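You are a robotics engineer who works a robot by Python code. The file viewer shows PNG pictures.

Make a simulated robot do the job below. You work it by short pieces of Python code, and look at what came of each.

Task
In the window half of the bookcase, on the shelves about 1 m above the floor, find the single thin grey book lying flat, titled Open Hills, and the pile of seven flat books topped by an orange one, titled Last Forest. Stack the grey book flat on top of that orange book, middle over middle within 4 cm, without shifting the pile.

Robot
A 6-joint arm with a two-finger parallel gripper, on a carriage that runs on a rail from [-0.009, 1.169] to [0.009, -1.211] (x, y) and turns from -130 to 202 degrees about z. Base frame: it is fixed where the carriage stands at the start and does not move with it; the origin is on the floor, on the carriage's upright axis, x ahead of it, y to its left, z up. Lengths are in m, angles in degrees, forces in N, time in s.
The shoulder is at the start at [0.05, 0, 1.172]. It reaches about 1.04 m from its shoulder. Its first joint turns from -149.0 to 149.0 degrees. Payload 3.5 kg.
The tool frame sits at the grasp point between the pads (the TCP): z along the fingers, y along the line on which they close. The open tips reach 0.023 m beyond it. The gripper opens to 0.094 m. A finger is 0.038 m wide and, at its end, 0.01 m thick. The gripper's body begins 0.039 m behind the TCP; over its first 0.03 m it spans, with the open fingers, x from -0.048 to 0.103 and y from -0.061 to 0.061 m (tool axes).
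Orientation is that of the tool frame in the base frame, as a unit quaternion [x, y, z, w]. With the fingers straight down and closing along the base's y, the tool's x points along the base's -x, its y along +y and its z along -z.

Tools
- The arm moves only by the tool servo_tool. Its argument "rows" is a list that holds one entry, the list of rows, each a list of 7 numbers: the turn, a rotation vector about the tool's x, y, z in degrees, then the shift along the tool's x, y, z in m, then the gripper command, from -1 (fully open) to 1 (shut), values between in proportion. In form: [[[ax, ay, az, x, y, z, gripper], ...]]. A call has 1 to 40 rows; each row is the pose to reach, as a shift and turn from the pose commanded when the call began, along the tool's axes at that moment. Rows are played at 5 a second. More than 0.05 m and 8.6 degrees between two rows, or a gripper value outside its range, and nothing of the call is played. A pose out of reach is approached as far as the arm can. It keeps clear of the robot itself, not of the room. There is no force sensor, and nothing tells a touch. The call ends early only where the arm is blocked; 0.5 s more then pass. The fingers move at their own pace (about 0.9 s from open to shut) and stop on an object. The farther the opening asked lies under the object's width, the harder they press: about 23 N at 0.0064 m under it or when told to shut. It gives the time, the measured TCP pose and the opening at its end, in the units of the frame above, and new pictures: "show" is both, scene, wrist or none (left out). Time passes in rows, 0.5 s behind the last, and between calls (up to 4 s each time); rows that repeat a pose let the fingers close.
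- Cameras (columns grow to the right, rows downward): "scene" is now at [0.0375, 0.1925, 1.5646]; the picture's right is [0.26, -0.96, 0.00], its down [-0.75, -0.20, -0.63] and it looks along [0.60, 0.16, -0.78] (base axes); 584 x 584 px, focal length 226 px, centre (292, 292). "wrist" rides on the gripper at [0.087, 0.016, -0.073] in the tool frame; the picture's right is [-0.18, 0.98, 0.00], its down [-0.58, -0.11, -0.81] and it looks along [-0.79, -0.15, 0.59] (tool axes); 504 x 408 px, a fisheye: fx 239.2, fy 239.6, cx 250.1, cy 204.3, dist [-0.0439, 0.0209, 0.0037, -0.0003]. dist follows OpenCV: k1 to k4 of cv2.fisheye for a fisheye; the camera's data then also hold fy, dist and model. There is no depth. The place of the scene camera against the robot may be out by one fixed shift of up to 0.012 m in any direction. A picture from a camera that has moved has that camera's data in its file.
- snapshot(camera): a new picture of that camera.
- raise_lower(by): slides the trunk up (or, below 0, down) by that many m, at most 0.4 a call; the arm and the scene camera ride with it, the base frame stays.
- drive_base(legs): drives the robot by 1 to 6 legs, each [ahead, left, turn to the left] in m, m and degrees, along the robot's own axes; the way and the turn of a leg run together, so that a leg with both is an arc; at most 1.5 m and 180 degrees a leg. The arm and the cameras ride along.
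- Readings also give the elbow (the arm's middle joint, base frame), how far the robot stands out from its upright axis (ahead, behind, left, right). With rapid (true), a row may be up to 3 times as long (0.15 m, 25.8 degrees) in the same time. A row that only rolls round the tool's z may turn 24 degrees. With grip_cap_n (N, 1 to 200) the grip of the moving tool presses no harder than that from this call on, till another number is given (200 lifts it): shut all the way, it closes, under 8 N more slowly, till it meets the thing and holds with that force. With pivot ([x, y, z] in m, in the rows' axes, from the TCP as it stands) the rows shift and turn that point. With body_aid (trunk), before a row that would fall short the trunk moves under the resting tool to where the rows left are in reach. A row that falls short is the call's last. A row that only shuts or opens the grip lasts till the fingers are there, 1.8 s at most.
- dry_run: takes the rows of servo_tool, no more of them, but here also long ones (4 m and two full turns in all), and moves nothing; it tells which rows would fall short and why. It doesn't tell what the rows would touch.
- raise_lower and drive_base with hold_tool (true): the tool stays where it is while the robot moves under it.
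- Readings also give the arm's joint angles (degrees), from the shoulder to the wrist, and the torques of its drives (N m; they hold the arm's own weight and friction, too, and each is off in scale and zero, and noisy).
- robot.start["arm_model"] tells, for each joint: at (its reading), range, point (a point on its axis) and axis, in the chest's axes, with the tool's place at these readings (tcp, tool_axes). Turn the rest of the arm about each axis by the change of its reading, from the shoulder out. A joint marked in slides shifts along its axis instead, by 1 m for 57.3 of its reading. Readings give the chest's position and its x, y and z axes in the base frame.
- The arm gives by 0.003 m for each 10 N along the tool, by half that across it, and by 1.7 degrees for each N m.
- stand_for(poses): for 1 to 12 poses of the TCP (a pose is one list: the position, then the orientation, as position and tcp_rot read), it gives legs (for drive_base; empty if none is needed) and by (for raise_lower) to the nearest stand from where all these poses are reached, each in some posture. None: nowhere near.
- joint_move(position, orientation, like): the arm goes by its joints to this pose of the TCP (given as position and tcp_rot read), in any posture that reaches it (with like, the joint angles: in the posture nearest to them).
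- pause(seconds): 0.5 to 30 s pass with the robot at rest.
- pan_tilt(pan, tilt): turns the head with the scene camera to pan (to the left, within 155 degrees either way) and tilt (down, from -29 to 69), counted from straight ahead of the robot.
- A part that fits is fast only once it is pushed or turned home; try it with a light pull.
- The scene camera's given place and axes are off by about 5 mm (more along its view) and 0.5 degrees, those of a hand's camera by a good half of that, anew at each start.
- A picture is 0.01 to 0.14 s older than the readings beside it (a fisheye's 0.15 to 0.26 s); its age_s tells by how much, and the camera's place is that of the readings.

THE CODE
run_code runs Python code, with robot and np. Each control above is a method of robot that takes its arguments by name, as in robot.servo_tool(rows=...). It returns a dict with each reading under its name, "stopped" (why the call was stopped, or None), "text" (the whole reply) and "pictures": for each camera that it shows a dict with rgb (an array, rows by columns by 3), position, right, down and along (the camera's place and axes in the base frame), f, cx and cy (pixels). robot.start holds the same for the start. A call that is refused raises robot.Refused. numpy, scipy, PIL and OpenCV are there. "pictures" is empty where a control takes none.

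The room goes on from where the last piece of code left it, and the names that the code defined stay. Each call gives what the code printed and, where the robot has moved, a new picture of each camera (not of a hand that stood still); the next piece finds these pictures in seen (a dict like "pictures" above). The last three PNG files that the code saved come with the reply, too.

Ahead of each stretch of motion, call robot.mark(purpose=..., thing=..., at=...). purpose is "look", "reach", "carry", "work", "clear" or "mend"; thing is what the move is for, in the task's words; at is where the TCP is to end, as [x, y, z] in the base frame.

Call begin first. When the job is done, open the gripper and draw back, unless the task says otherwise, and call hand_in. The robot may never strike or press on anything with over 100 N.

Request:
begin()

```text
The code runs in /workdir/runs/start0.
time: 0.0
position: [0.7501, 0.0315, 1.0003]
tcp_rot: [0.0, 1.0, 0.0, 0.0]
width: 0.0941
joint angles: [-2.6, 0.0, 7.9, 9.3, 0.0, -90.0, 2.6]
joint torques: [-0.2, 0.05, -0.3, 0.28, 0.01, -0.03, 0.01]
elbow: [0.6513, 0.0281, 1.1713]
trunk travel left (down, up): [-0.697, 0.273]
robot x, y, heading: [0.0028, 0.0009, 0.2]
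stands out: [0.799, 0.287, 1.38, 1.422]
chest position: [-0.0007, -0.0002, 1.1727]
chest axes: [[1.0, 0.0, 0.0], [0.0, 1.0, 0.0], [0.0, 0.0, 1.0]]
head pan, tilt: [15.2, 51.3]
at 0 s; pictures: scene, wrist
```

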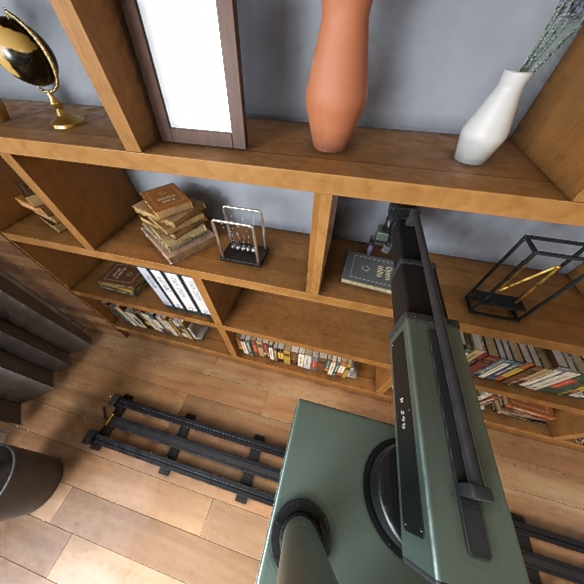

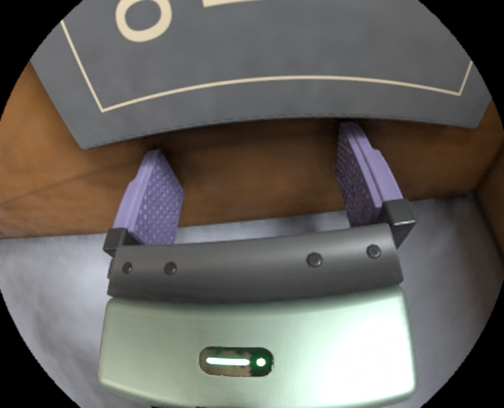

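```python
import numpy as np, cv2
from PIL import Image
s=robot.start
for k,v in s.items():
    if k!='pictures': print(k, v)
for c,p in s['pictures'].items():
    print(c,{k:v for k,v in p.items() if k!='rgb'})
im=Image.fromarray(s['pictures']['scene']['rgb'])
im.resize((1168,1168),Image.LANCZOS).save('a.png')
im.crop((110,150,290,300)).resize((1080,900),Image.LANCZOS).save('b.png')
im.crop((300,180,480,330)).resize((1080,900),Image.LANCZOS).save('c.png')
```

```text
stopped None
text time: 0.0
position: [0.7501, 0.0315, 1.0003]
tcp_rot: [0.0, 1.0, 0.0, 0.0]
width: 0.0941
joint angles: [-2.6, 0.0, 7.9, 9.3, 0.0, -90.0, 2.6]
joint torques: [-0.2, 0.05, -0.3, 0.28, 0.01, -0.03, 0.01]
elbow: [0.6513, 0.0281, 1.1713]
trunk travel left (down, up): [-0.697, 0.273]
robot x, y, heading: [0.0028, 0.0009, 0.2]
stands out: [0.799, 0.287, 1.38, 1.422]
chest position: [-0.0007, -0.0002, 1.1727]
chest axes: [[1.0, 0.0, 0.0], [0.0, 1.0, 0.0], [0.0, 0.0, 1.0]]
head pan, tilt: [15.2, 51.3]
time 0.0
position [0.7501, 0.0315, 1.0003]
tcp_rot [0.0, 1.0, 0.0, 0.0]
width 0.0941
joint angles [-2.6, 0.0, 7.9, 9.3, 0.0, -90.0, 2.6]
joint torques [-0.2, 0.05, -0.3, 0.28, 0.01, -0.03, 0.01]
elbow [0.6513, 0.0281, 1.1713]
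trunk travel left (down, up) [-0.697, 0.273]
robot x, y, heading [0.0028, 0.0009, 0.2]
stands out [0.799, 0.287, 1.38, 1.422]
chest position [-0.0007, -0.0002, 1.1727]
chest axes [[1.0, 0.0, 0.0], [0.0, 1.0, 0.0], [0.0, 0.0, 1.0]]
head pan, tilt [15.2, 51.3]
arm_model {'at': [-2.61, 0.0, 7.94, 9.34, 0.0, -90.0, 2.6], 'range': [[-147.0, 147.0], [0.0, 0.0], [0.0, 14.0], [0.0, 14.0], [-164.0, 164.0], [-115.0, 115.0], [-172.0, 172.0]], 'point': [[0.05, 0.0, -0.11], [0.05, 0.0, 0.0], [0.4682, 0.019, 0.0], [0.6511, 0.0273, 0.0], [0.6511, 0.0273, 0.0], [0.751, 0.0319, 0.0], [0.751, 0.0319, -0.065]], 'axis': [[0.0, 0.0, -1.0], [0.0, 0.0, 0.0], [0.999, 0.0455, 0.0], [0.999, 0.0455, 0.0], [0.999, 0.0455, 0.0], [0.0455, -0.999, 0.0001], [0.0, -0.0001, -1.0]], 'slides': [False, False, True, True, False, False, False], 'tcp': [0.751, 0.0319, -0.172], 'tool_axes': [[-1.0, 0.0, 0.0], [0.0, 1.0, -0.0001], [0.0, -0.0001, -1.0]]}
scene {'position': array([0.0375, 0.1925, 1.5646]), 'right': array([ 0.2624, -0.965 ,  0.    ]), 'down': array([-0.753 , -0.2048, -0.6253]), 'along': array([ 0.6034,  0.1641, -0.7804]), 'f': 226.1, 'cx': 292.0, 'cy': 292.0, 'age_s': 0.037}
wrist {'position': array([0.6637, 0.0475, 1.0748]), 'right': array([ 1.835e-01,  9.830e-01, -1.000e-04]), 'down': array([ 0.5819, -0.1085,  0.806 ]), 'along': array([ 0.7923, -0.1479, -0.592 ]), 'f': 239.2, 'cx': 250.1, 'cy': 204.3, 'fy': 239.6, 'dist': array([-0.0439,  0.0209,  0.0037, -0.0003]), 'model': 'fisheye', 'age_s': 0.221}
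at 0 s; pictures: a.png, b.png, c.png
```

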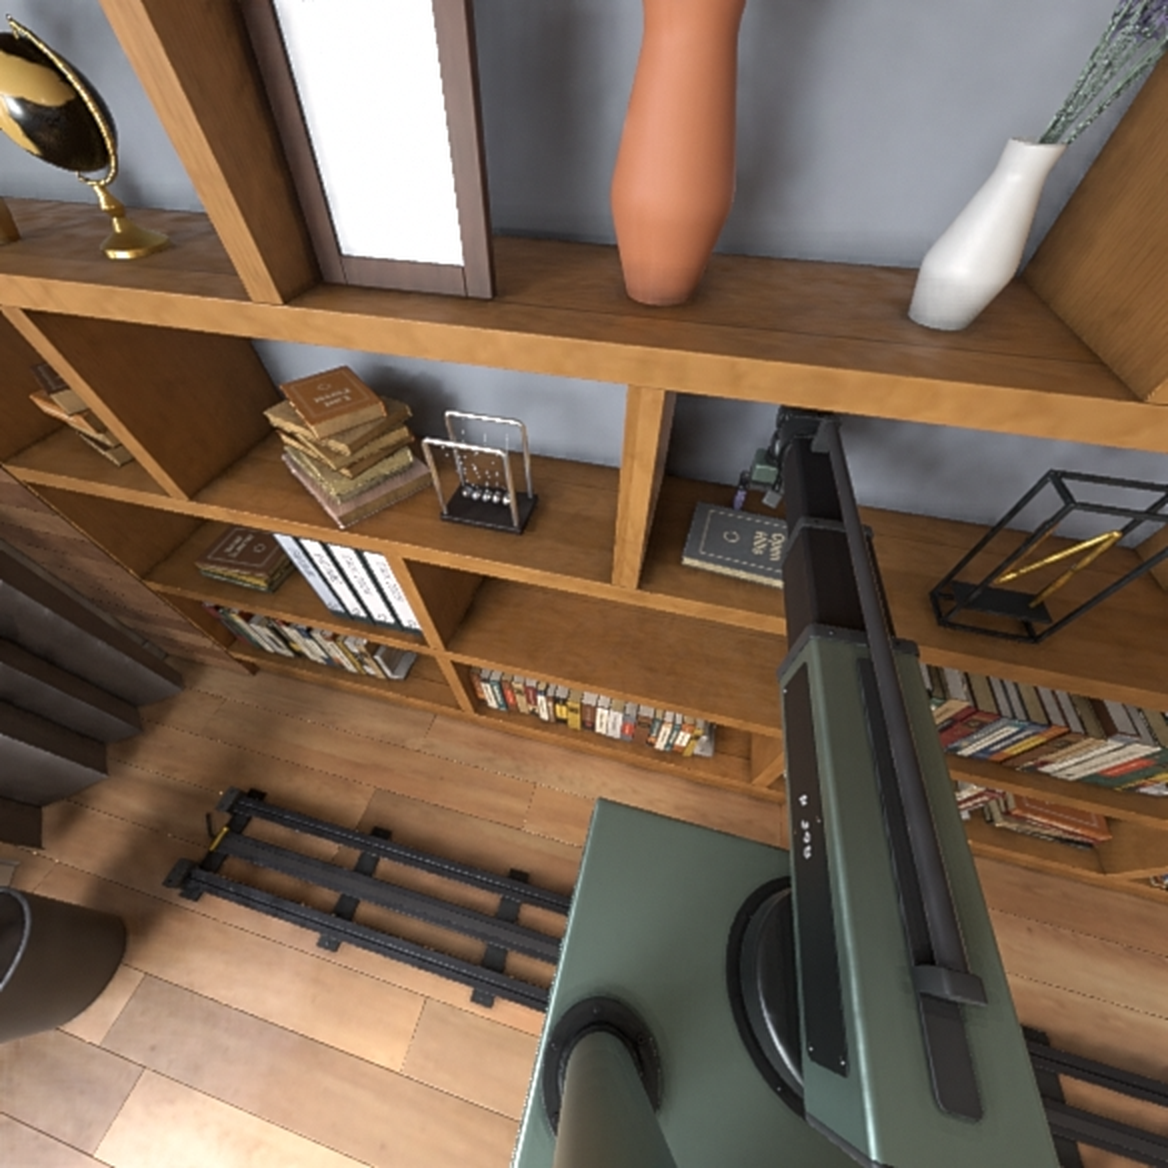

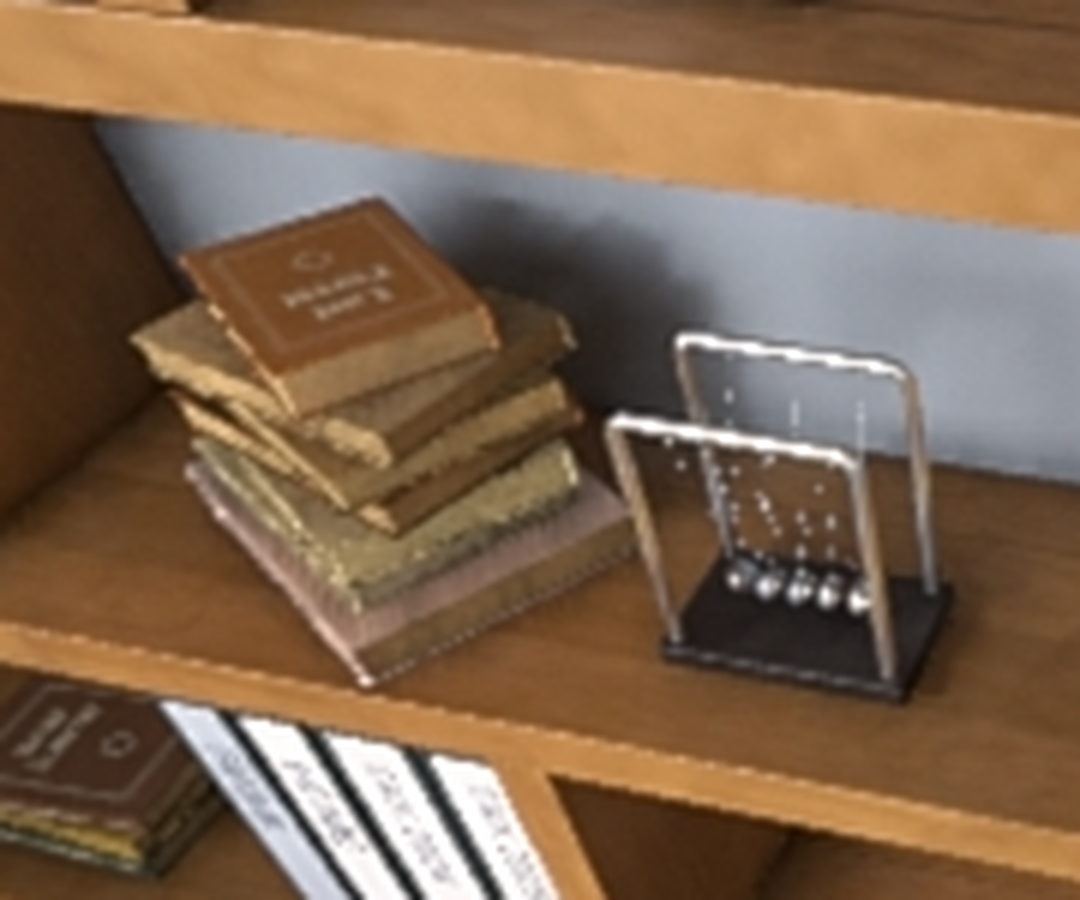

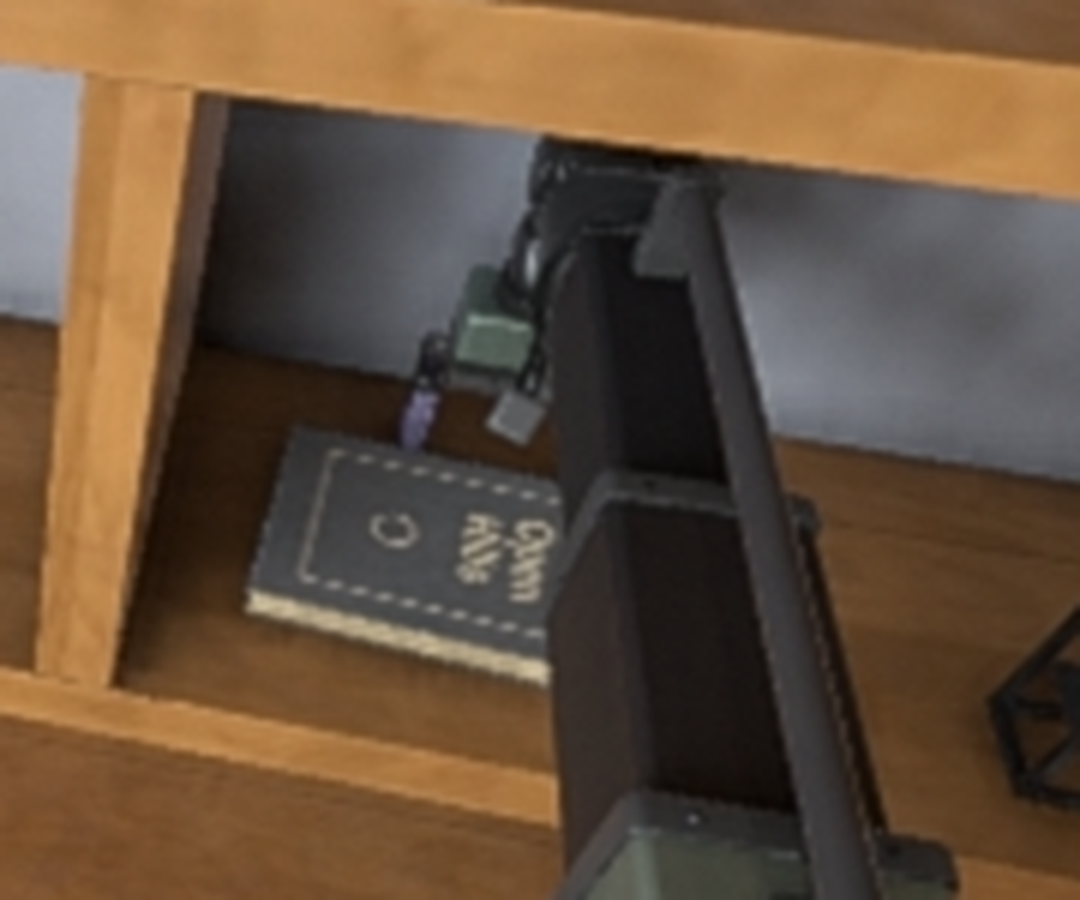

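```python
from scipy.spatial.transform import Rotation as R
def ray(p,u,v):
    if p.get('model')=='fisheye':
        x=(u-p['cx'])/p['f']; y=(v-p['cy'])/p['fy']; rd=np.hypot(x,y); k=p['dist']; th=rd
        for _ in range(30):
            th=rd/(1+k[0]*th**2+k[1]*th**4+k[2]*th**6+k[3]*th**8)
        d=np.array([x/rd*np.sin(th),y/rd*np.sin(th),np.cos(th)])
    else:
        d=np.array([(u-p['cx'])/p['f'],(v-p['cy'])/p['f'],1.]); d/=np.linalg.norm(d)
    return np.array(p['position']), d[0]*np.array(p['right'])+d[1]*np.array(p['down'])+d[2]*np.array(p['along'])
def proj(p,X):
    X=np.atleast_2d(X)-np.array(p['position'])
    c=np.stack([X@p['right'],X@p['down'],X@p['along']],1)
    if p.get('model')=='fisheye':
        r=np.hypot(c[:,0],c[:,1]); th=np.arctan2(r,c[:,2]); k=p['dist']
        rd=th*(1+k[0]*th**2+k[1]*th**4+k[2]*th**6+k[3]*th**8)
        return np.stack([p['cx']+p['f']*rd*c[:,0]/r,p['cy']+p['fy']*rd*c[:,1]/r],1)
    return np.stack([p['cx']+p['f']*c[:,0]/c[:,2],p['cy']+p['f']*c[:,1]/c[:,2]],1)
def tri(*rs):
    A=np.zeros((3,3));b=np.zeros(3)
    for o,d in rs:
        M=np.eye(3)-np.outer(d,d);A+=M;b+=M@o
    X=np.linalg.solve(A,b)
    return X,[float(np.linalg.norm(np.cross(X-o,d))) for o,d in rs]
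def hit(p,u,v,ax,val):
    o,d=ray(p,u,v); return o+d*(val-o[ax])/d[ax]
np.set_printoptions(precision=4,suppress=True)
S0=s['pictures']['scene'];W0=s['pictures']['wrist']
print(tri(ray(S0,349.3,251),ray(W0,477,127)))
print(tri(ray(S0,354.7,255),ray(W0,460,94)))
def crop(p,box,name,sc=6,grid=10):
    from PIL import ImageDraw
    im=Image.fromarray(p['rgb']).crop(box); im=im.resize((im.width*sc,im.height*sc),Image.BICUBIC)
    d=ImageDraw.Draw(im)
    for x in range((box[0]//grid+1)*grid,box[2],grid):
        X=(x-box[0]+.5)*sc; d.line([X,0,X,8],fill=(0,255,0)); d.text((X+2,8),str(x),fill=(0,255,0))
    for y in range((box[1]//grid+1)*grid,box[3],grid):
        Y=(y-box[1]+.5)*sc; d.line([0,Y,8,Y],fill=(0,255,0)); d.text((10,Y-4),str(y),fill=(0,255,0))
    im.save(name); return im
crop(W0,(0,0,504,408),'a.png',2,50)
crop(S0,(300,230,410,320),'b.png',10)
crop(S0,(120,165,230,275),'c.png',10)
```

```text
(array([0.7221, 0.1557, 0.9981]), [0.00022073668691720917, 0.00022160873325811954])
(array([0.7046, 0.1338, 0.9978]), [0.0007445327891220468, 0.0007448114018928034])
at 0 s; pictures: a.png, b.png, c.png
```

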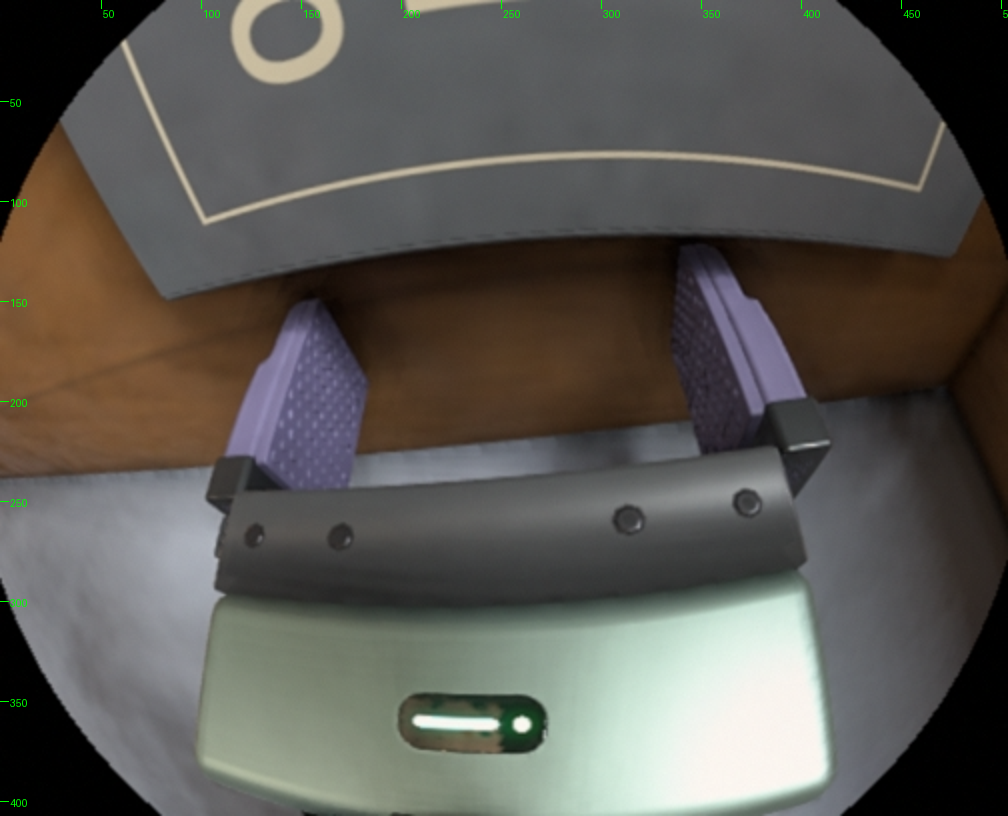

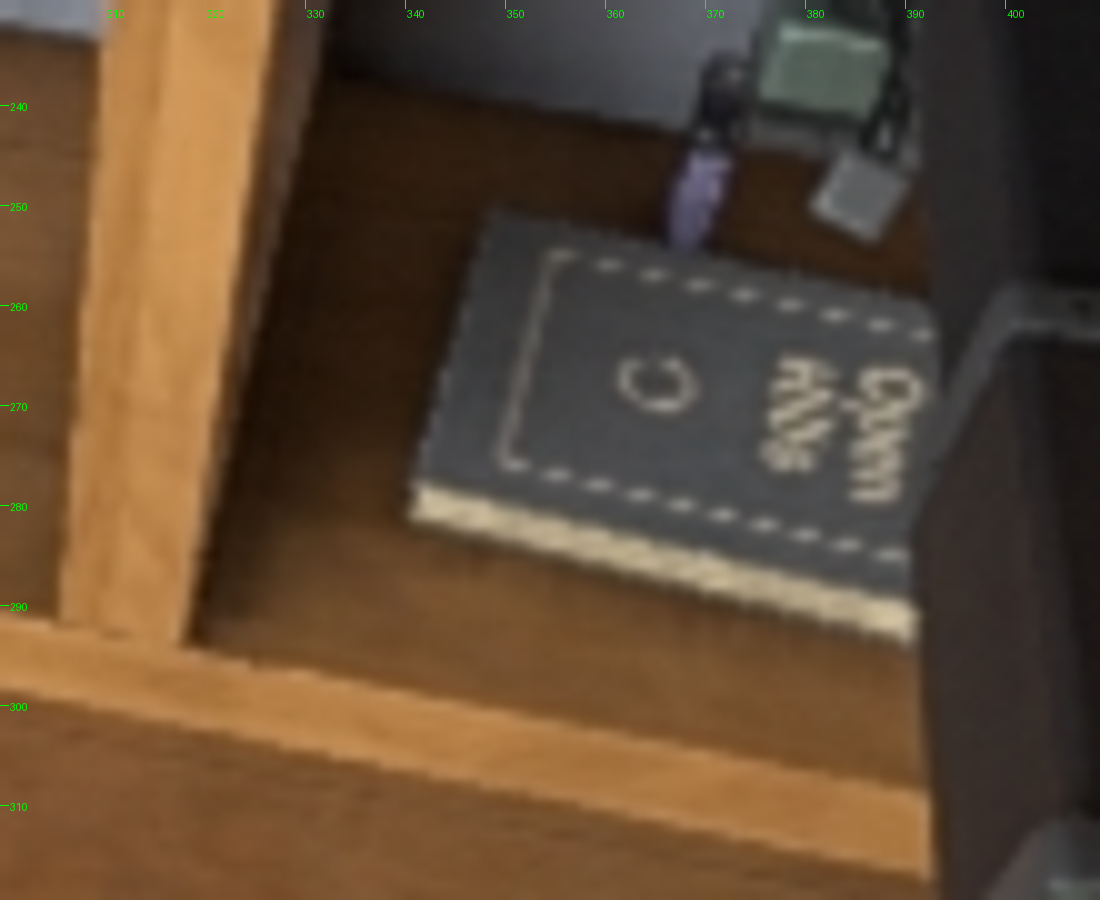

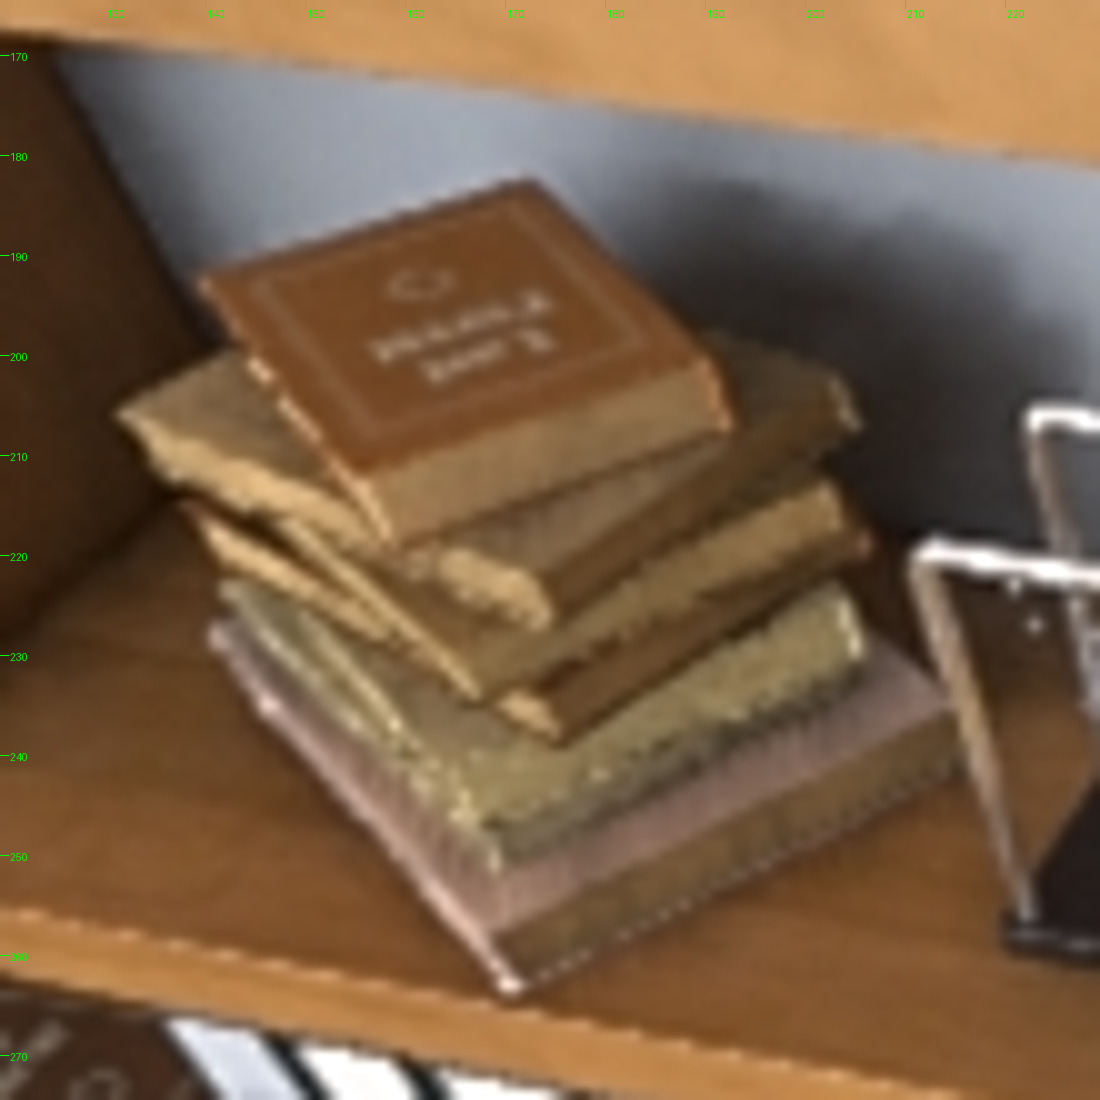

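```python
zt=0.998
print('wrist far corners',hit(W0,475,127.5,2,zt),hit(W0,82.5,149.3,2,zt),'border',hit(W0,459.5,94,2,zt),hit(W0,101.5,110.5,2,zt))
print('scene corners',hit(S0,348.6,250,2,zt),hit(S0,340.7,277.5,2,zt),hit(S0,390.6,289.3,2,zt))
P=hit(S0,340.7,277.5,2,zt)
print('bottom',hit(S0,340.2,281.7,0,P[0]))
for zs in(0.97,0.975,0.98):
    print(zs,'edge',hit(S0,317.5,294,2,zs),hit(S0,392,308.7,2,zs),hit(S0,120,255.3,2,zs),hit(S0,305,291.3,2,zs))
    print(' back',hit(S0,332,236.5,2,zs),hit(S0,365,242.3,2,zs),hit(W0,470,195,2,zs),hit(W0,20,238,2,zs))
print(tri(ray(S0,331.5,236.5),ray(W0,472,195)))
```

```text
wrist far corners [0.7223 0.154  0.998 ] [ 0.7066 -0.0443  0.998 ] border [0.7038 0.1324 0.998 ] [ 0.6917 -0.0196  0.998 ]
scene corners [0.7275 0.1589 0.998 ] [0.5795 0.1691 0.998 ] [0.5703 0.0061 0.998 ]
bottom [0.5795 0.1673 0.977 ]
0.97 edge [0.5114 0.2329 0.97  ] [ 0.515  -0.0074  0.97  ] [0.4982 1.0083 0.97  ] [0.5117 0.2759 0.97  ]
 back [0.8291 0.2339 0.97  ] [0.8269 0.0978 0.97  ] [0.8293 0.2445 0.97  ] [ 0.8268 -0.3731  0.97  ]
0.975 edge [0.5074 0.2326 0.975 ] [ 0.511  -0.0057  0.975 ] [0.4943 1.0014 0.975 ] [0.5077 0.2752 0.975 ]
 back [0.8225 0.2336 0.975 ] [0.8203 0.0986 0.975 ] [0.8214 0.2351 0.975 ] [ 0.819 -0.353  0.975]
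0.98 edge [0.5034 0.2323 0.98  ] [ 0.507 -0.004  0.98 ] [0.4904 0.9946 0.98  ] [0.5037 0.2745 0.98  ]
 back [0.8158 0.2332 0.98  ] [0.8137 0.0993 0.98  ] [0.8135 0.2257 0.98  ] [ 0.8112 -0.333   0.98  ]
(array([0.8194, 0.2355, 0.9768]), [0.0001272549047927179, 0.00012810412332801767])
at 0 s; pictures: none, as the robot has not moved
```

```python
zs=0.976
pk=[hit(S0,*q,2,zs) for q in [(140.5,229),(170.5,263.5),(216,240.5)]]
print('pink',pk,(pk[0]+pk[2])/2)
for z in (1.13,1.15,1.17,1.19):
    o=np.array([hit(S0,*q,2,z) for q in [(139,192.5),(172,182),(189.5,200),(155,212)]])
    print(z,o[:,:2].round(3).tolist(),o.mean(0),[round(np.linalg.norm(o[i]-o[(i+1)%4]),3) for i in range(4)])
# upper shelf front face
for q in [(314,192.5),(333,195),(150,169.5),(20,153),(560,219)]:
    print('under',hit(S0,*q,0,0.508))
for q in [(320,171),(140,151.5)]:
    print('top',hit(S0,*q,0,0.508))
print('left divider',hit(S0,95,249,2,zs),hit(S0,85,247,2,zs))
print('cradle',[hit(S0,*q,2,zs) for q in [(220.5,260),(261,267),(269,250)]],hit(S0,212,219,0,0.59),hit(S0,252,226,0,0.59))
print('frame',[hit(S0,*q,2,zs) for q in [(469,312),(516,321),(466,297)]])
for z in (1.0,1.03,1.06):
    print('plate',z,hit(S0,300,400,2,z),hit(S0,390,425,2,z),'post',hit(S0,300,530,2,z))
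```

```text
pink [array([0.6564, 1.0351, 0.976 ]), array([0.5051, 0.7869, 0.976 ]), array([0.6711, 0.6862, 0.976 ])] [0.6637 0.8607 0.976 ]
1.13 [[0.689, 0.973], [0.795, 0.901], [0.691, 0.758], [0.59, 0.831]] [0.6913 0.8657 1.13  ] [np.float64(0.129), np.float64(0.176), np.float64(0.124), np.float64(0.173)]
1.15 [[0.659, 0.937], [0.761, 0.868], [0.661, 0.732], [0.565, 0.801]] [0.6612 0.8347 1.15  ] [np.float64(0.123), np.float64(0.168), np.float64(0.119), np.float64(0.165)]
1.17 [[0.629, 0.901], [0.726, 0.835], [0.631, 0.706], [0.539, 0.772]] [0.6311 0.8037 1.17  ] [np.float64(0.117), np.float64(0.16), np.float64(0.113), np.float64(0.157)]
1.19 [[0.599, 0.865], [0.691, 0.803], [0.601, 0.68], [0.514, 0.743]] [0.6011 0.7728 1.19  ] [np.float64(0.111), np.float64(0.152), np.float64(0.107), np.float64(0.149)]
under [0.508  0.2711 1.3171]
under [0.508  0.2297 1.3172]
under [0.508  0.6822 1.3192]
under [0.508  1.1019 1.3164]
under [ 0.508  -0.1788  1.3295]
top [0.508  0.2623 1.3627]
top [0.508  0.6868 1.3586]
left divider [0.4984 1.1213 0.976 ] [0.4979 1.1691 0.976 ]
cradle [array([0.5709, 0.6164, 0.976 ]), array([0.576 , 0.4565, 0.976 ]), array([0.6725, 0.4586, 0.976 ])] [0.59   0.6116 1.1405] [0.59   0.4732 1.1394]
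frame [array([ 0.5602, -0.2367,  0.976 ]), array([ 0.5619, -0.3671,  0.976 ]), array([ 0.622 , -0.2396,  0.976 ])]
plate 1.0 [0.1699 0.2093 1.    ] [0.1723 0.0083 1.    ] post [-0.0331  0.1589  1.    ]
plate 1.03 [0.1628 0.2084 1.03  ] [0.1652 0.0181 1.03  ] post [-0.0294  0.1607  1.03  ]
plate 1.06 [0.1558 0.2075 1.06  ] [0.158  0.0279 1.06  ] post [-0.0256  0.1625  1.06  ]
at 0 s; pictures: none, as the robot has not moved
```

```python
def rows_for(p0,R0,poses):
    out=[]
    for p,Rm,g in poses:
        out.append(list(np.degrees((R0.inv()*Rm).as_rotvec()))+list(R0.inv().apply(np.array(p)-p0))+[g])
    return [[[float(x) for x in r] for r in out]]
P=np.array(s['position']);Rc=R.from_quat(s['tcp_rot'])
for dz in (0.005,0.03,0.06,0.1,-0.1):
    r=robot.dry_run(rows=rows_for(P,Rc,[(P+[-0.1,0.02,dz],Rc,-1)]))
    print(dz,r['text'])
def level(yaw):
    c,sn=np.cos(np.radians(yaw)),np.sin(np.radians(yaw))
    z=np.array([c,sn,0]);y=np.array([0,0,-1.]);return R.from_matrix(np.stack([np.cross(y,z),y,z],1))
q=level(0).as_quat().tolist()
print(robot.stand_for(poses=[[0.465,0.06,0.987]+q,[0.36,0.06,0.987]+q])['text'])
q=level(-34).as_quat().tolist()
print(robot.stand_for(poses=[[0.59,0.88,1.16]+q,[0.36,0.9,1.18]+q])['text'])
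crop(S0,(0,150,110,260),'a.png',9)
```

```text
0.005 would fall short: row 1 (row 1: the arm can't take that pose from this posture; short by 0.069 m and 0.0 degrees; no clear posture reaches the last pose from here; it does with the tool turned by [-15.0, 0.0, 0.0] degrees about the base axes; with body_aid the robot looks for a place from which the rows are in reach)
0.03 would fall short: row 1 (row 1: the arm can't take that pose from this posture; short by 0.102 m and 0.0 degrees; no clear posture reaches the last pose from here; with body_aid the robot looks for a place from which the rows are in reach)
0.06 would fall short: row 1 (row 1: the arm can't take that pose from this posture; short by 0.117 m and 0.0 degrees; no clear posture reaches the last pose from here; with body_aid the robot looks for a place from which the rows are in reach)
0.1 would fall short: row 1 (row 1: the arm can't take that pose from this posture; short by 0.143 m and 0.0 degrees; the last pose is in reach with the trunk moved by 0.1 m; with body_aid the robot looks for a place from which the rows are in reach)
-0.1 would fall short: row 1 (row 1: the arm can't take that pose from this posture; short by 0.142 m and 0.0 degrees; the last pose is in reach with the trunk moved by -0.1 m; with body_aid the robot looks for a place from which the rows are in reach)
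legs: None
by: None
legs: None
by: None
at 0 s; pictures: scene, wrist, a.png
```

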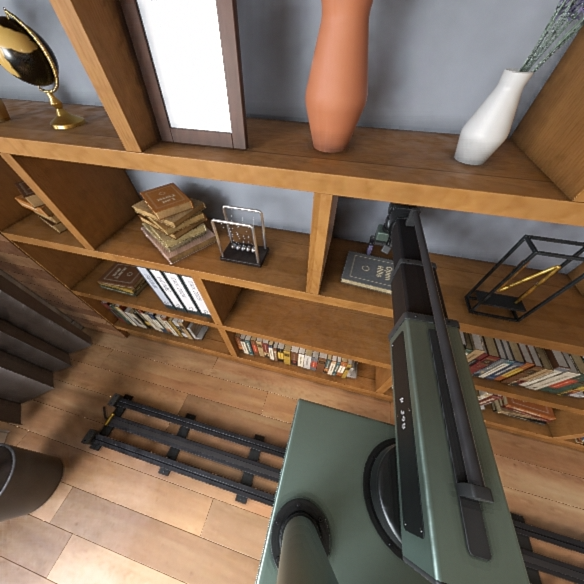

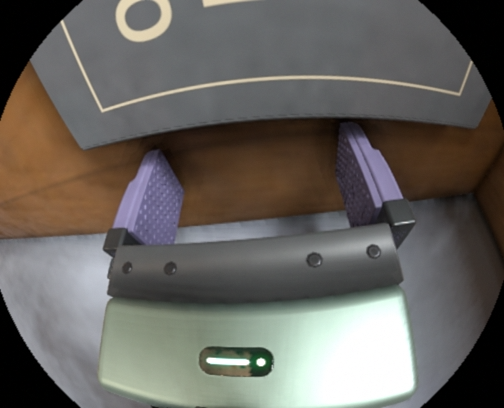

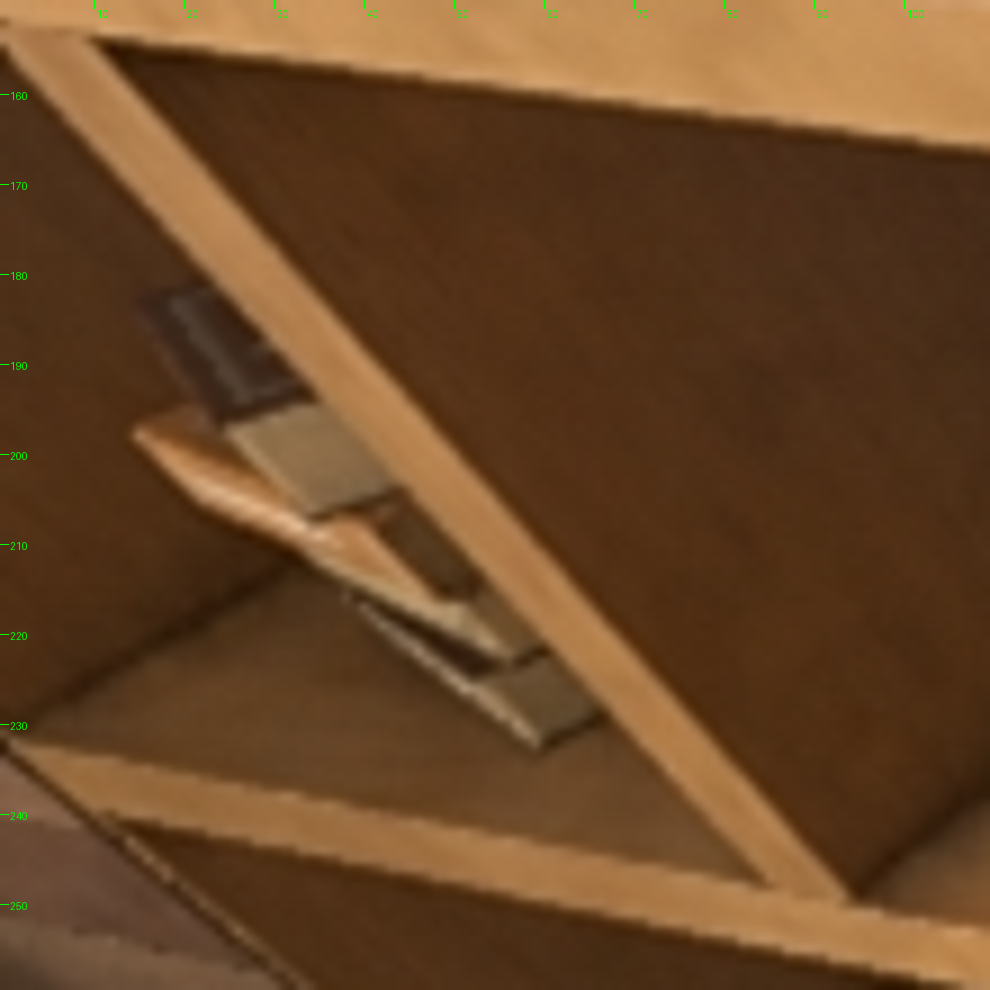

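```python
L=0.172
def dr(poses,P=P,Rc=Rc):
    return robot.dry_run(rows=rows_for(P,Rc,poses))['text']
print(dr([(P+[-0.12,0.03,0],Rc,-1)]))
print(dr([(P+[-0.12,0.03,0.001],Rc,-1)]))
print(dr([(P+[-0.12,0.03,0.002],Rc,-1)]))
Wz=P[2]+L
def pw(wx,wy,Rm,wz=None): return np.array([wx,wy,Wz if wz is None else wz])+L*Rm.apply([0,0,1])
for wx,wy,yaw in [(0.30,0.39,0),(0.18,0.39,0),(0.16,0.42,0),(0.45,0.35,-34),(0.2,0.42,-34),(0.3,-0.39,0),(0.18,-0.39,0)]:
    seq=[(np.array([0.5,wy,P[2]]),Rc,-1),(np.array([wx,wy,P[2]]),Rc,-1),(pw(wx,wy,level(yaw)),level(yaw),-1)]
    print(wx,wy,yaw,dr(seq))
```

```text
every row is in reach
every row is in reach
every row is in reach
0.3 0.39 0 would fall short: row 3 (row 3: the arm can't take that pose from this posture; short by 0.243 m and 119.0 degrees; another posture of the arm reaches the last pose; with body_aid the robot looks for a place from which the rows are in reach)
0.18 0.39 0 would fall short: row 2, 3 (row 2: joint 2 at its end (1 is at the shoulder); short by 0.011 m and 0.0 degrees; another posture of the arm reaches the last pose; with body_aid the robot looks for a place from which the rows are in reach)
0.16 0.42 0 would fall short: row 2, 3 (row 2: the arm can't take that pose from this posture; short by 0.072 m and 0.0 degrees; another posture of the arm reaches the last pose; with body_aid the robot looks for a place from which the rows are in reach)
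0.45 0.35 -34 would fall short: row 3 (row 3: the arm can't take that pose from this posture; short by 0.242 m and 101.0 degrees; another posture of the arm reaches the last pose; with body_aid the robot looks for a place from which the rows are in reach)
0.2 0.42 -34 would fall short: row 2, 3 (row 2: the arm can't take that pose from this posture; short by 0.02 m and 0.0 degrees; another posture of the arm reaches the last pose; with body_aid the robot looks for a place from which the rows are in reach)
0.3 -0.39 0 would fall short: row 3 (row 3: the arm can't take that pose from this posture; short by 0.245 m and 120.0 degrees; another posture of the arm reaches the last pose; with body_aid the robot looks for a place from which the rows are in reach)
0.18 -0.39 0 would fall short: row 2, 3 (row 2: joint 2 at its end (1 is at the shoulder); short by 0.068 m and 0.0 degrees; another posture of the arm reaches the last pose; with body_aid the robot looks for a place from which the rows are in reach)
at 0 s; pictures: scene, wrist
```

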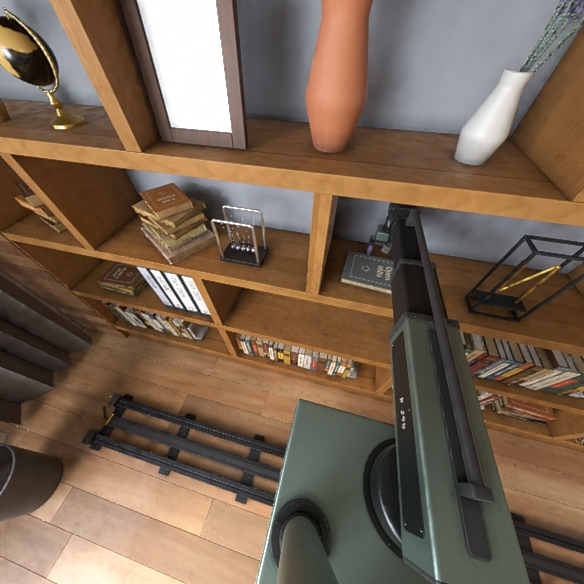

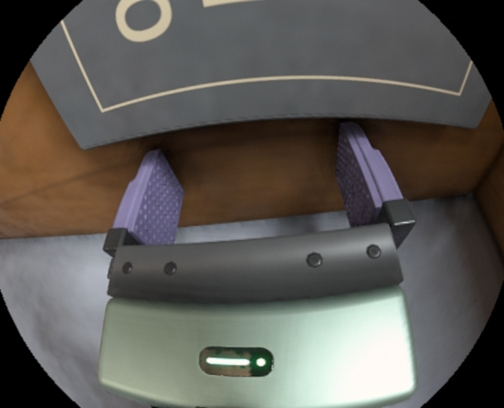

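```python
AM=s['arm_model']
def fk_local(q):
    p=np.array(AM['tcp']);Rm=R.from_matrix(np.array(AM['tool_axes']).T)
    for i in range(6,-1,-1):
        ax=np.array(AM['axis'][i]);dq=q[i]-AM['at'][i]
        if np.linalg.norm(ax)<.5: continue
        ax=ax/np.linalg.norm(ax)
        if AM['slides'][i]: p=p+ax*dq/57.3
        else:
            Q=R.from_rotvec(ax*np.radians(dq));c=np.array(AM['point'][i]);p=c+Q.apply(p-c);Rm=Q*Rm
    return p,Rm
def mkq(a,r,j5,j6,j7):
    e=(r-0.7017)*57.3
    return [-a,0,7.94+e/2,9.34+e/2,j5,j6,j7]
def fk(a,r,j5,j6,j7,chest=None):
    p,Rm=fk_local(mkq(a,r,j5,j6,j7)); return p+(CH if chest is None else chest),Rm
CH=P-fk_local(AM['at'])[0]
print(CH)
for j5 in (90,-90):
    for j6 in (-57,57):
        p,Rm=fk(57,0.46,j5,j6,0);print(j5,j6,p,Rm.as_matrix().T.round(2).tolist())
def jpath(keys,ns,g=-1):
    out=[]
    for k0,k1,n in zip(keys[:-1],keys[1:],ns):
        for t in np.linspace(0,1,n+1)[1:]:
            out.append(fk(*(np.array(k0)*(1-t)+np.array(k1)*t))+(g,))
    return out
k0=(2.61,0.7017,0,-90,2.6)
for a in (60,70,75,80,90,-70,-80):
    print(a,dr(jpath([k0,(a,0.43,0,-90,2.6)],[25])))
for r_ in (0.42,0.41,0.402):
    print(r_,dr(jpath([k0,(30,r_,0,-90,2.6)],[25])))
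```

```text
[-0.0009 -0.0004  1.1723]
90 -57 [0.2298 0.5425 1.1724] [[-0.91, -0.41, 0.0], [0.0, 0.0, 1.0], [-0.41, 0.91, -0.0]]
90 57 [0.4717 0.3854 1.1724] [[0.0, 1.0, 0.0], [-0.0, -0.0, 1.0], [1.0, -0.0, 0.0]]
-90 -57 [0.4717 0.3854 1.1722] [[-0.0, -1.0, -0.0], [0.0, 0.0, -1.0], [1.0, -0.0, 0.0]]
-90 57 [0.2298 0.5425 1.1722] [[0.91, 0.41, -0.0], [-0.0, -0.0, -1.0], [-0.41, 0.91, -0.0]]
60 every row is in reach
70 every row is in reach
75 every row is in reach
80 every row is in reach
90 every row is in reach
-70 every row is in reach
-80 every row is in reach
0.42 every row is in reach
0.41 every row is in reach
0.402 would fall short: row 25 (row 25: joint 2, 3 at its end (1 is at the shoulder); short by 0.006 m and 0.0 degrees; no clear posture reaches the last pose from here; with body_aid the robot looks for a place from which the rows are in reach)
at 0 s; pictures: scene, wrist
```

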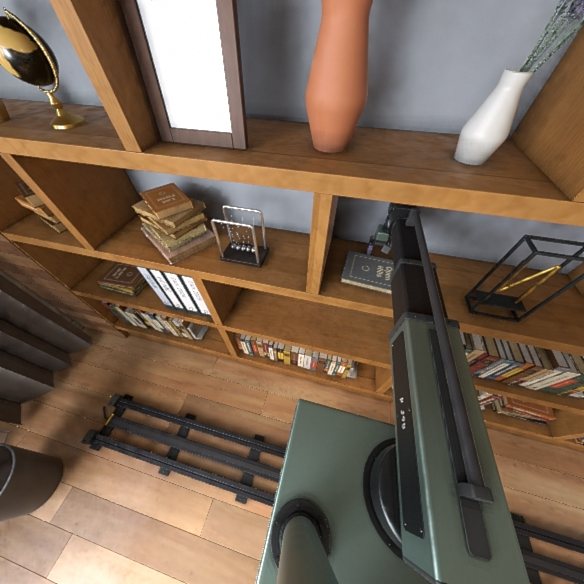

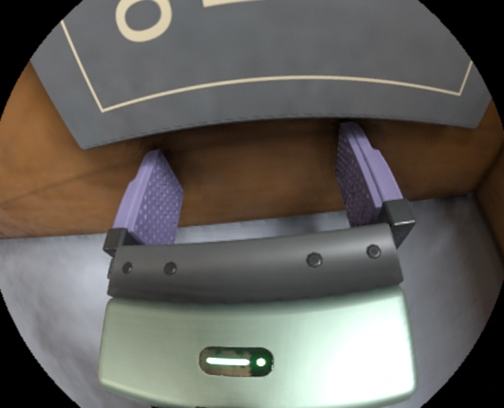

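```python
def show(r):
    print({k:r[k] for k in ('time','position','tcp_rot','width','joint angles','joint torques','chest position','robot x, y, heading','stopped') if k in r})
def ease(n): 
    t=np.linspace(0,1,n+1)[1:]; return t*t*(3-2*t)
robot.mark(purpose='work',thing='grey book Open Hills',at=[0.620,0.060,1.004])
r=robot.raise_lower(by=0.004); show(r)
P=np.array(r['position']); P[:2]=s['position'][:2]
poses=[]
for t in ease(14):
    x=P[0]+(0.620-P[0])*t
    u=min(1,t/0.2); y=P[1]+(0.060-P[1])*(1-(1-u)**2)
    poses.append((np.array([x,y,P[2]]),Rc,-1))
print(dr(poses,P,Rc))
r=robot.servo_tool(rows=rows_for(P,Rc,poses),show='both'); show(r)
S1=r['pictures']['scene'];W1=r['pictures']['wrist']
crop(S1,(300,240,410,340),'a.png',10)
```

```text
{'time': 0.7, 'position': [0.7517, 0.0323, 1.0041], 'tcp_rot': [0.0, 1.0, 0.0, 0.0], 'width': 0.0941, 'joint angles': [-2.6, 0.0, 7.9, 9.3, 0.0, -90.0, 2.6], 'joint torques': [-0.05, 0.05, 0.01, 0.23, 0.01, -0.03, -0.01], 'chest position': [0.0003, 0.0005, 1.1758], 'robot x, y, heading': [0.0028, 0.0009, 0.2], 'stopped': None}
every row is in reach
{'time': 3.8, 'position': [0.621, 0.0609, 1.0044], 'tcp_rot': [0.0, 1.0, 0.0, 0.0], 'width': 0.0941, 'joint angles': [-6.1, 0.0, 4.3, 5.7, 0.0, -90.0, 6.1], 'joint torques': [-0.37, 0.02, -1.78, -1.89, 0.13, -0.49, -0.02], 'chest position': [0.0014, 0.0015, 1.1773], 'robot x, y, heading': [0.0028, 0.0009, 0.2], 'stopped': None}
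at 4 s; pictures: scene, wrist, a.png
```

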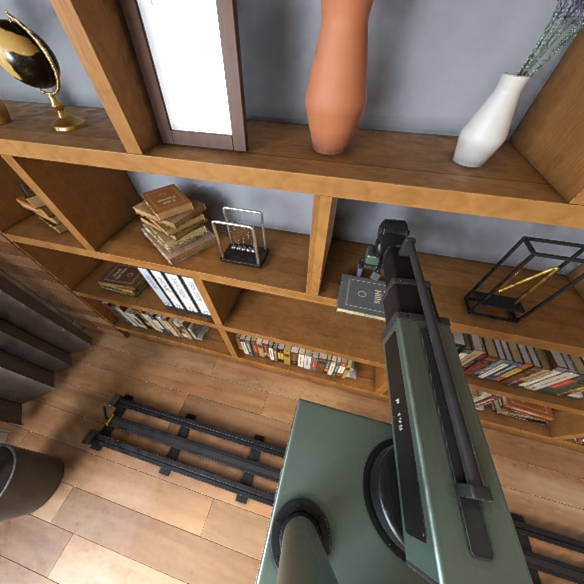

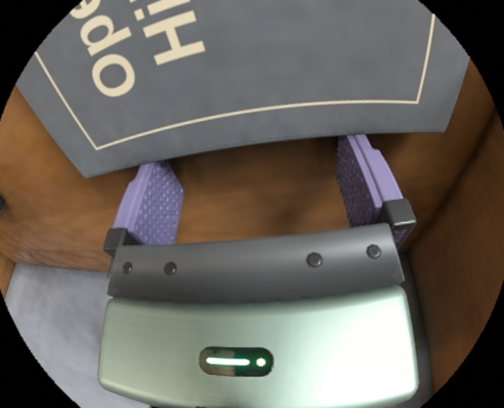

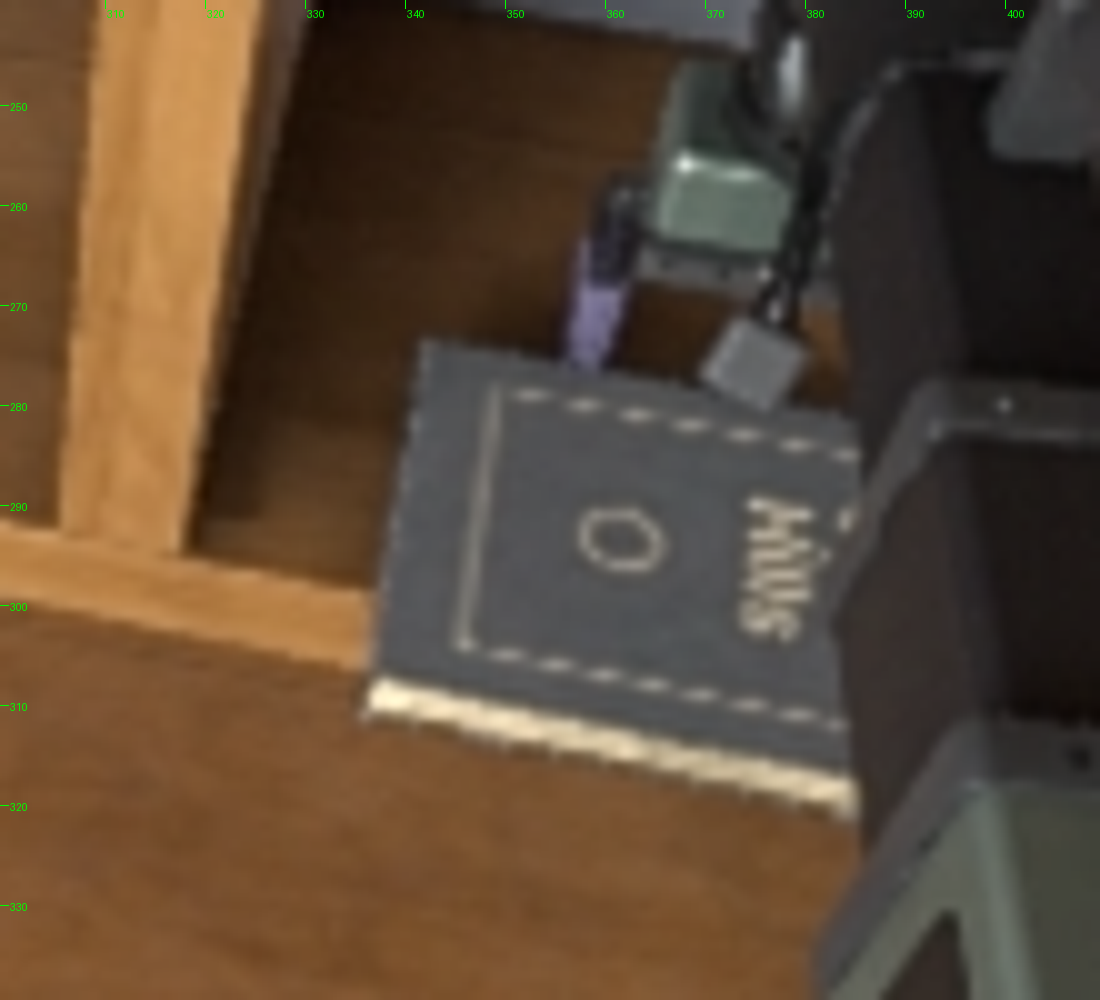

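```python
print(S1['position'],W1['position'])
print(tri(ray(S1,341.7,273.3),ray(W1,445,131.5)))
print(tri(ray(S1,349,278.2),ray(W1,418,102)))
zt=0.998
print('wrist',hit(W1,445,131.5,2,zt),hit(W1,86,177,2,zt))
print('scene',hit(S1,341.7,273.3,2,zt),hit(S1,336.6,307,2,zt),hit(S1,385,317.3,2,zt))
print('bottom',hit(S1,335.8,311.2,2,0.976),'edge',hit(S1,336.5,298.7,2,0.976),hit(S1,300,291.3,2,0.976))
crop(W1,(0,0,504,408),'a.png',2,50)
```

```text
[0.0375 0.1924 1.5691] [0.5324 0.0765 1.0792]
(array([0.6011, 0.1679, 0.9979]), [0.002444550938086856, 0.0024450205554359134])
(array([0.5817, 0.1409, 1.0012]), [0.0023928047418383188, 0.002393366098406662])
wrist [0.5979 0.1657 0.998 ] [ 0.5964 -0.0342  0.998 ]
scene [0.6044 0.168  0.998 ] [0.458  0.1647 0.998 ] [0.4586 0.0207 0.998 ]
bottom [0.4575 0.1638 0.976 ] edge [0.5072 0.1687 0.976 ] [0.5061 0.2919 0.976 ]
at 4 s; pictures: a.png
```

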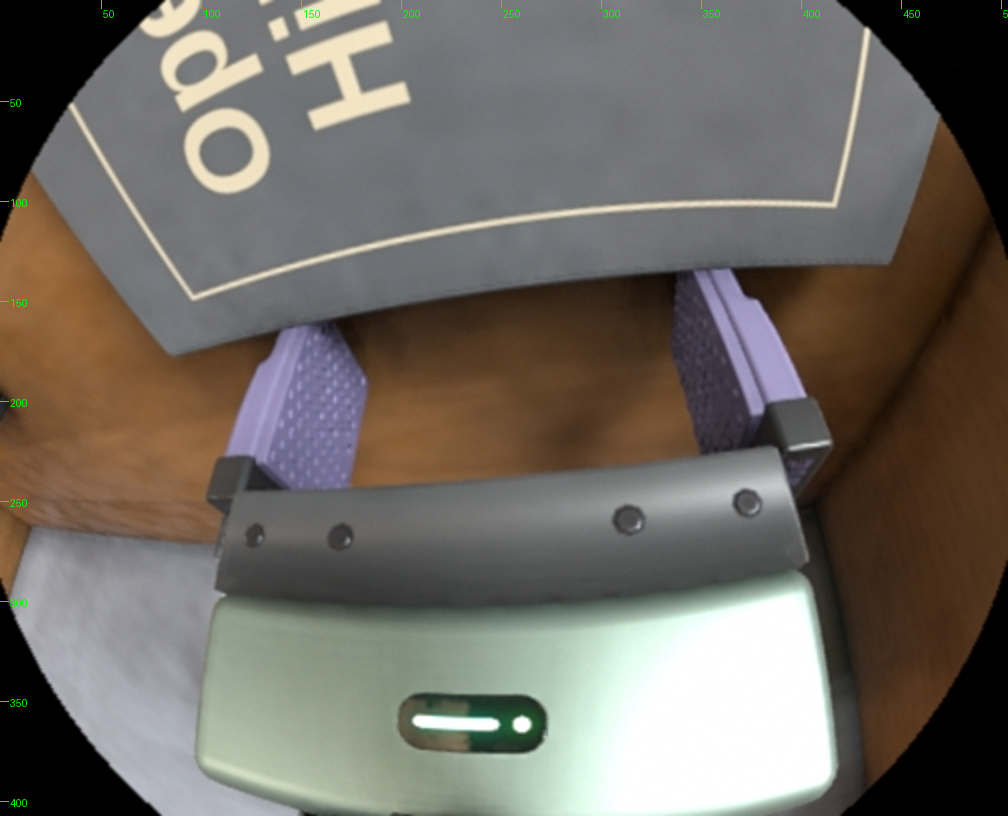

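```python
robot.mark(purpose='reach',thing='grey book Open Hills',at=[0.462,0.066,0.988])
P=poses[-1][0]
r=robot.servo_tool(rows=rows_for(P,Rc,[(P+[0.005,0,0],Rc,-1)])); show(r)
r=robot.raise_lower(by=0.036); show(r)
r=robot.drive_base(legs=[[0.0,-0.345,0]],hold_tool=True); show(r); print(r['text'])
S2=r['pictures']['scene']
```

```text
{'time': 4.4, 'position': [0.6267, 0.0603, 1.0037], 'tcp_rot': [0.0, 1.0, 0.0, 0.0], 'width': 0.0941, 'joint angles': [-6.0, 0.0, 4.5, 5.8, 0.0, -90.0, 6.0], 'joint torques': [0.23, 0.04, -0.1, -0.14, 0.02, 0.02, 0.0], 'chest position': [-0.0006, 0.0002, 1.1763], 'robot x, y, heading': [0.0028, 0.0009, 0.2], 'stopped': None}
{'time': 5.5, 'position': [0.6263, 0.0605, 1.0397], 'tcp_rot': [0.0, 1.0, 0.0, 0.0], 'width': 0.0941, 'joint angles': [-6.0, 0.0, 4.5, 5.8, 0.0, -90.0, 6.0], 'joint torques': [0.01, 0.04, -0.12, -0.01, 0.01, -0.02, 0.0], 'chest position': [-0.0004, 0.0004, 1.2122], 'robot x, y, heading': [0.0028, 0.0009, 0.2], 'stopped': None}
{'time': 12.8, 'position': [0.6243, 0.0654, 1.0386], 'tcp_rot': [-0.001, 1.0, 0.0, -0.001], 'width': 0.0941, 'joint angles': [-35.3, 0.0, 8.1, 9.3, 0.0, -90.0, 35.3], 'joint torques': [-0.36, 0.04, 0.41, 0.37, 0.0, -0.01, 0.02], 'chest position': [0.0025, -0.342, 1.2123], 'robot x, y, heading': [0.002, -0.3437, 0.4], 'stopped': None}
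time: 12.8
position: [0.6243, 0.0654, 1.0386]
tcp_rot: [-0.001, 1.0, 0.0, -0.001]
width: 0.0941
joint angles: [-35.3, 0.0, 8.1, 9.3, 0.0, -90.0, 35.3]
joint torques: [-0.36, 0.04, 0.41, 0.37, 0.0, -0.01, 0.02]
elbow: [0.544, 0.0117, 1.2107]
trunk travel left (down, up): [-0.737, 0.233]
robot x, y, heading: [0.002, -0.3437, 0.4]
stands out: [0.675, 0.287, 1.721, 1.08]
chest position: [0.0025, -0.342, 1.2123]
chest axes: [[1.0, 0.0033, 0.0], [-0.0033, 1.0, 0.0001], [0.0, -0.0001, 1.0]]
head pan, tilt: [15.2, 51.3]
at 13 s; pictures: scene, wrist
```

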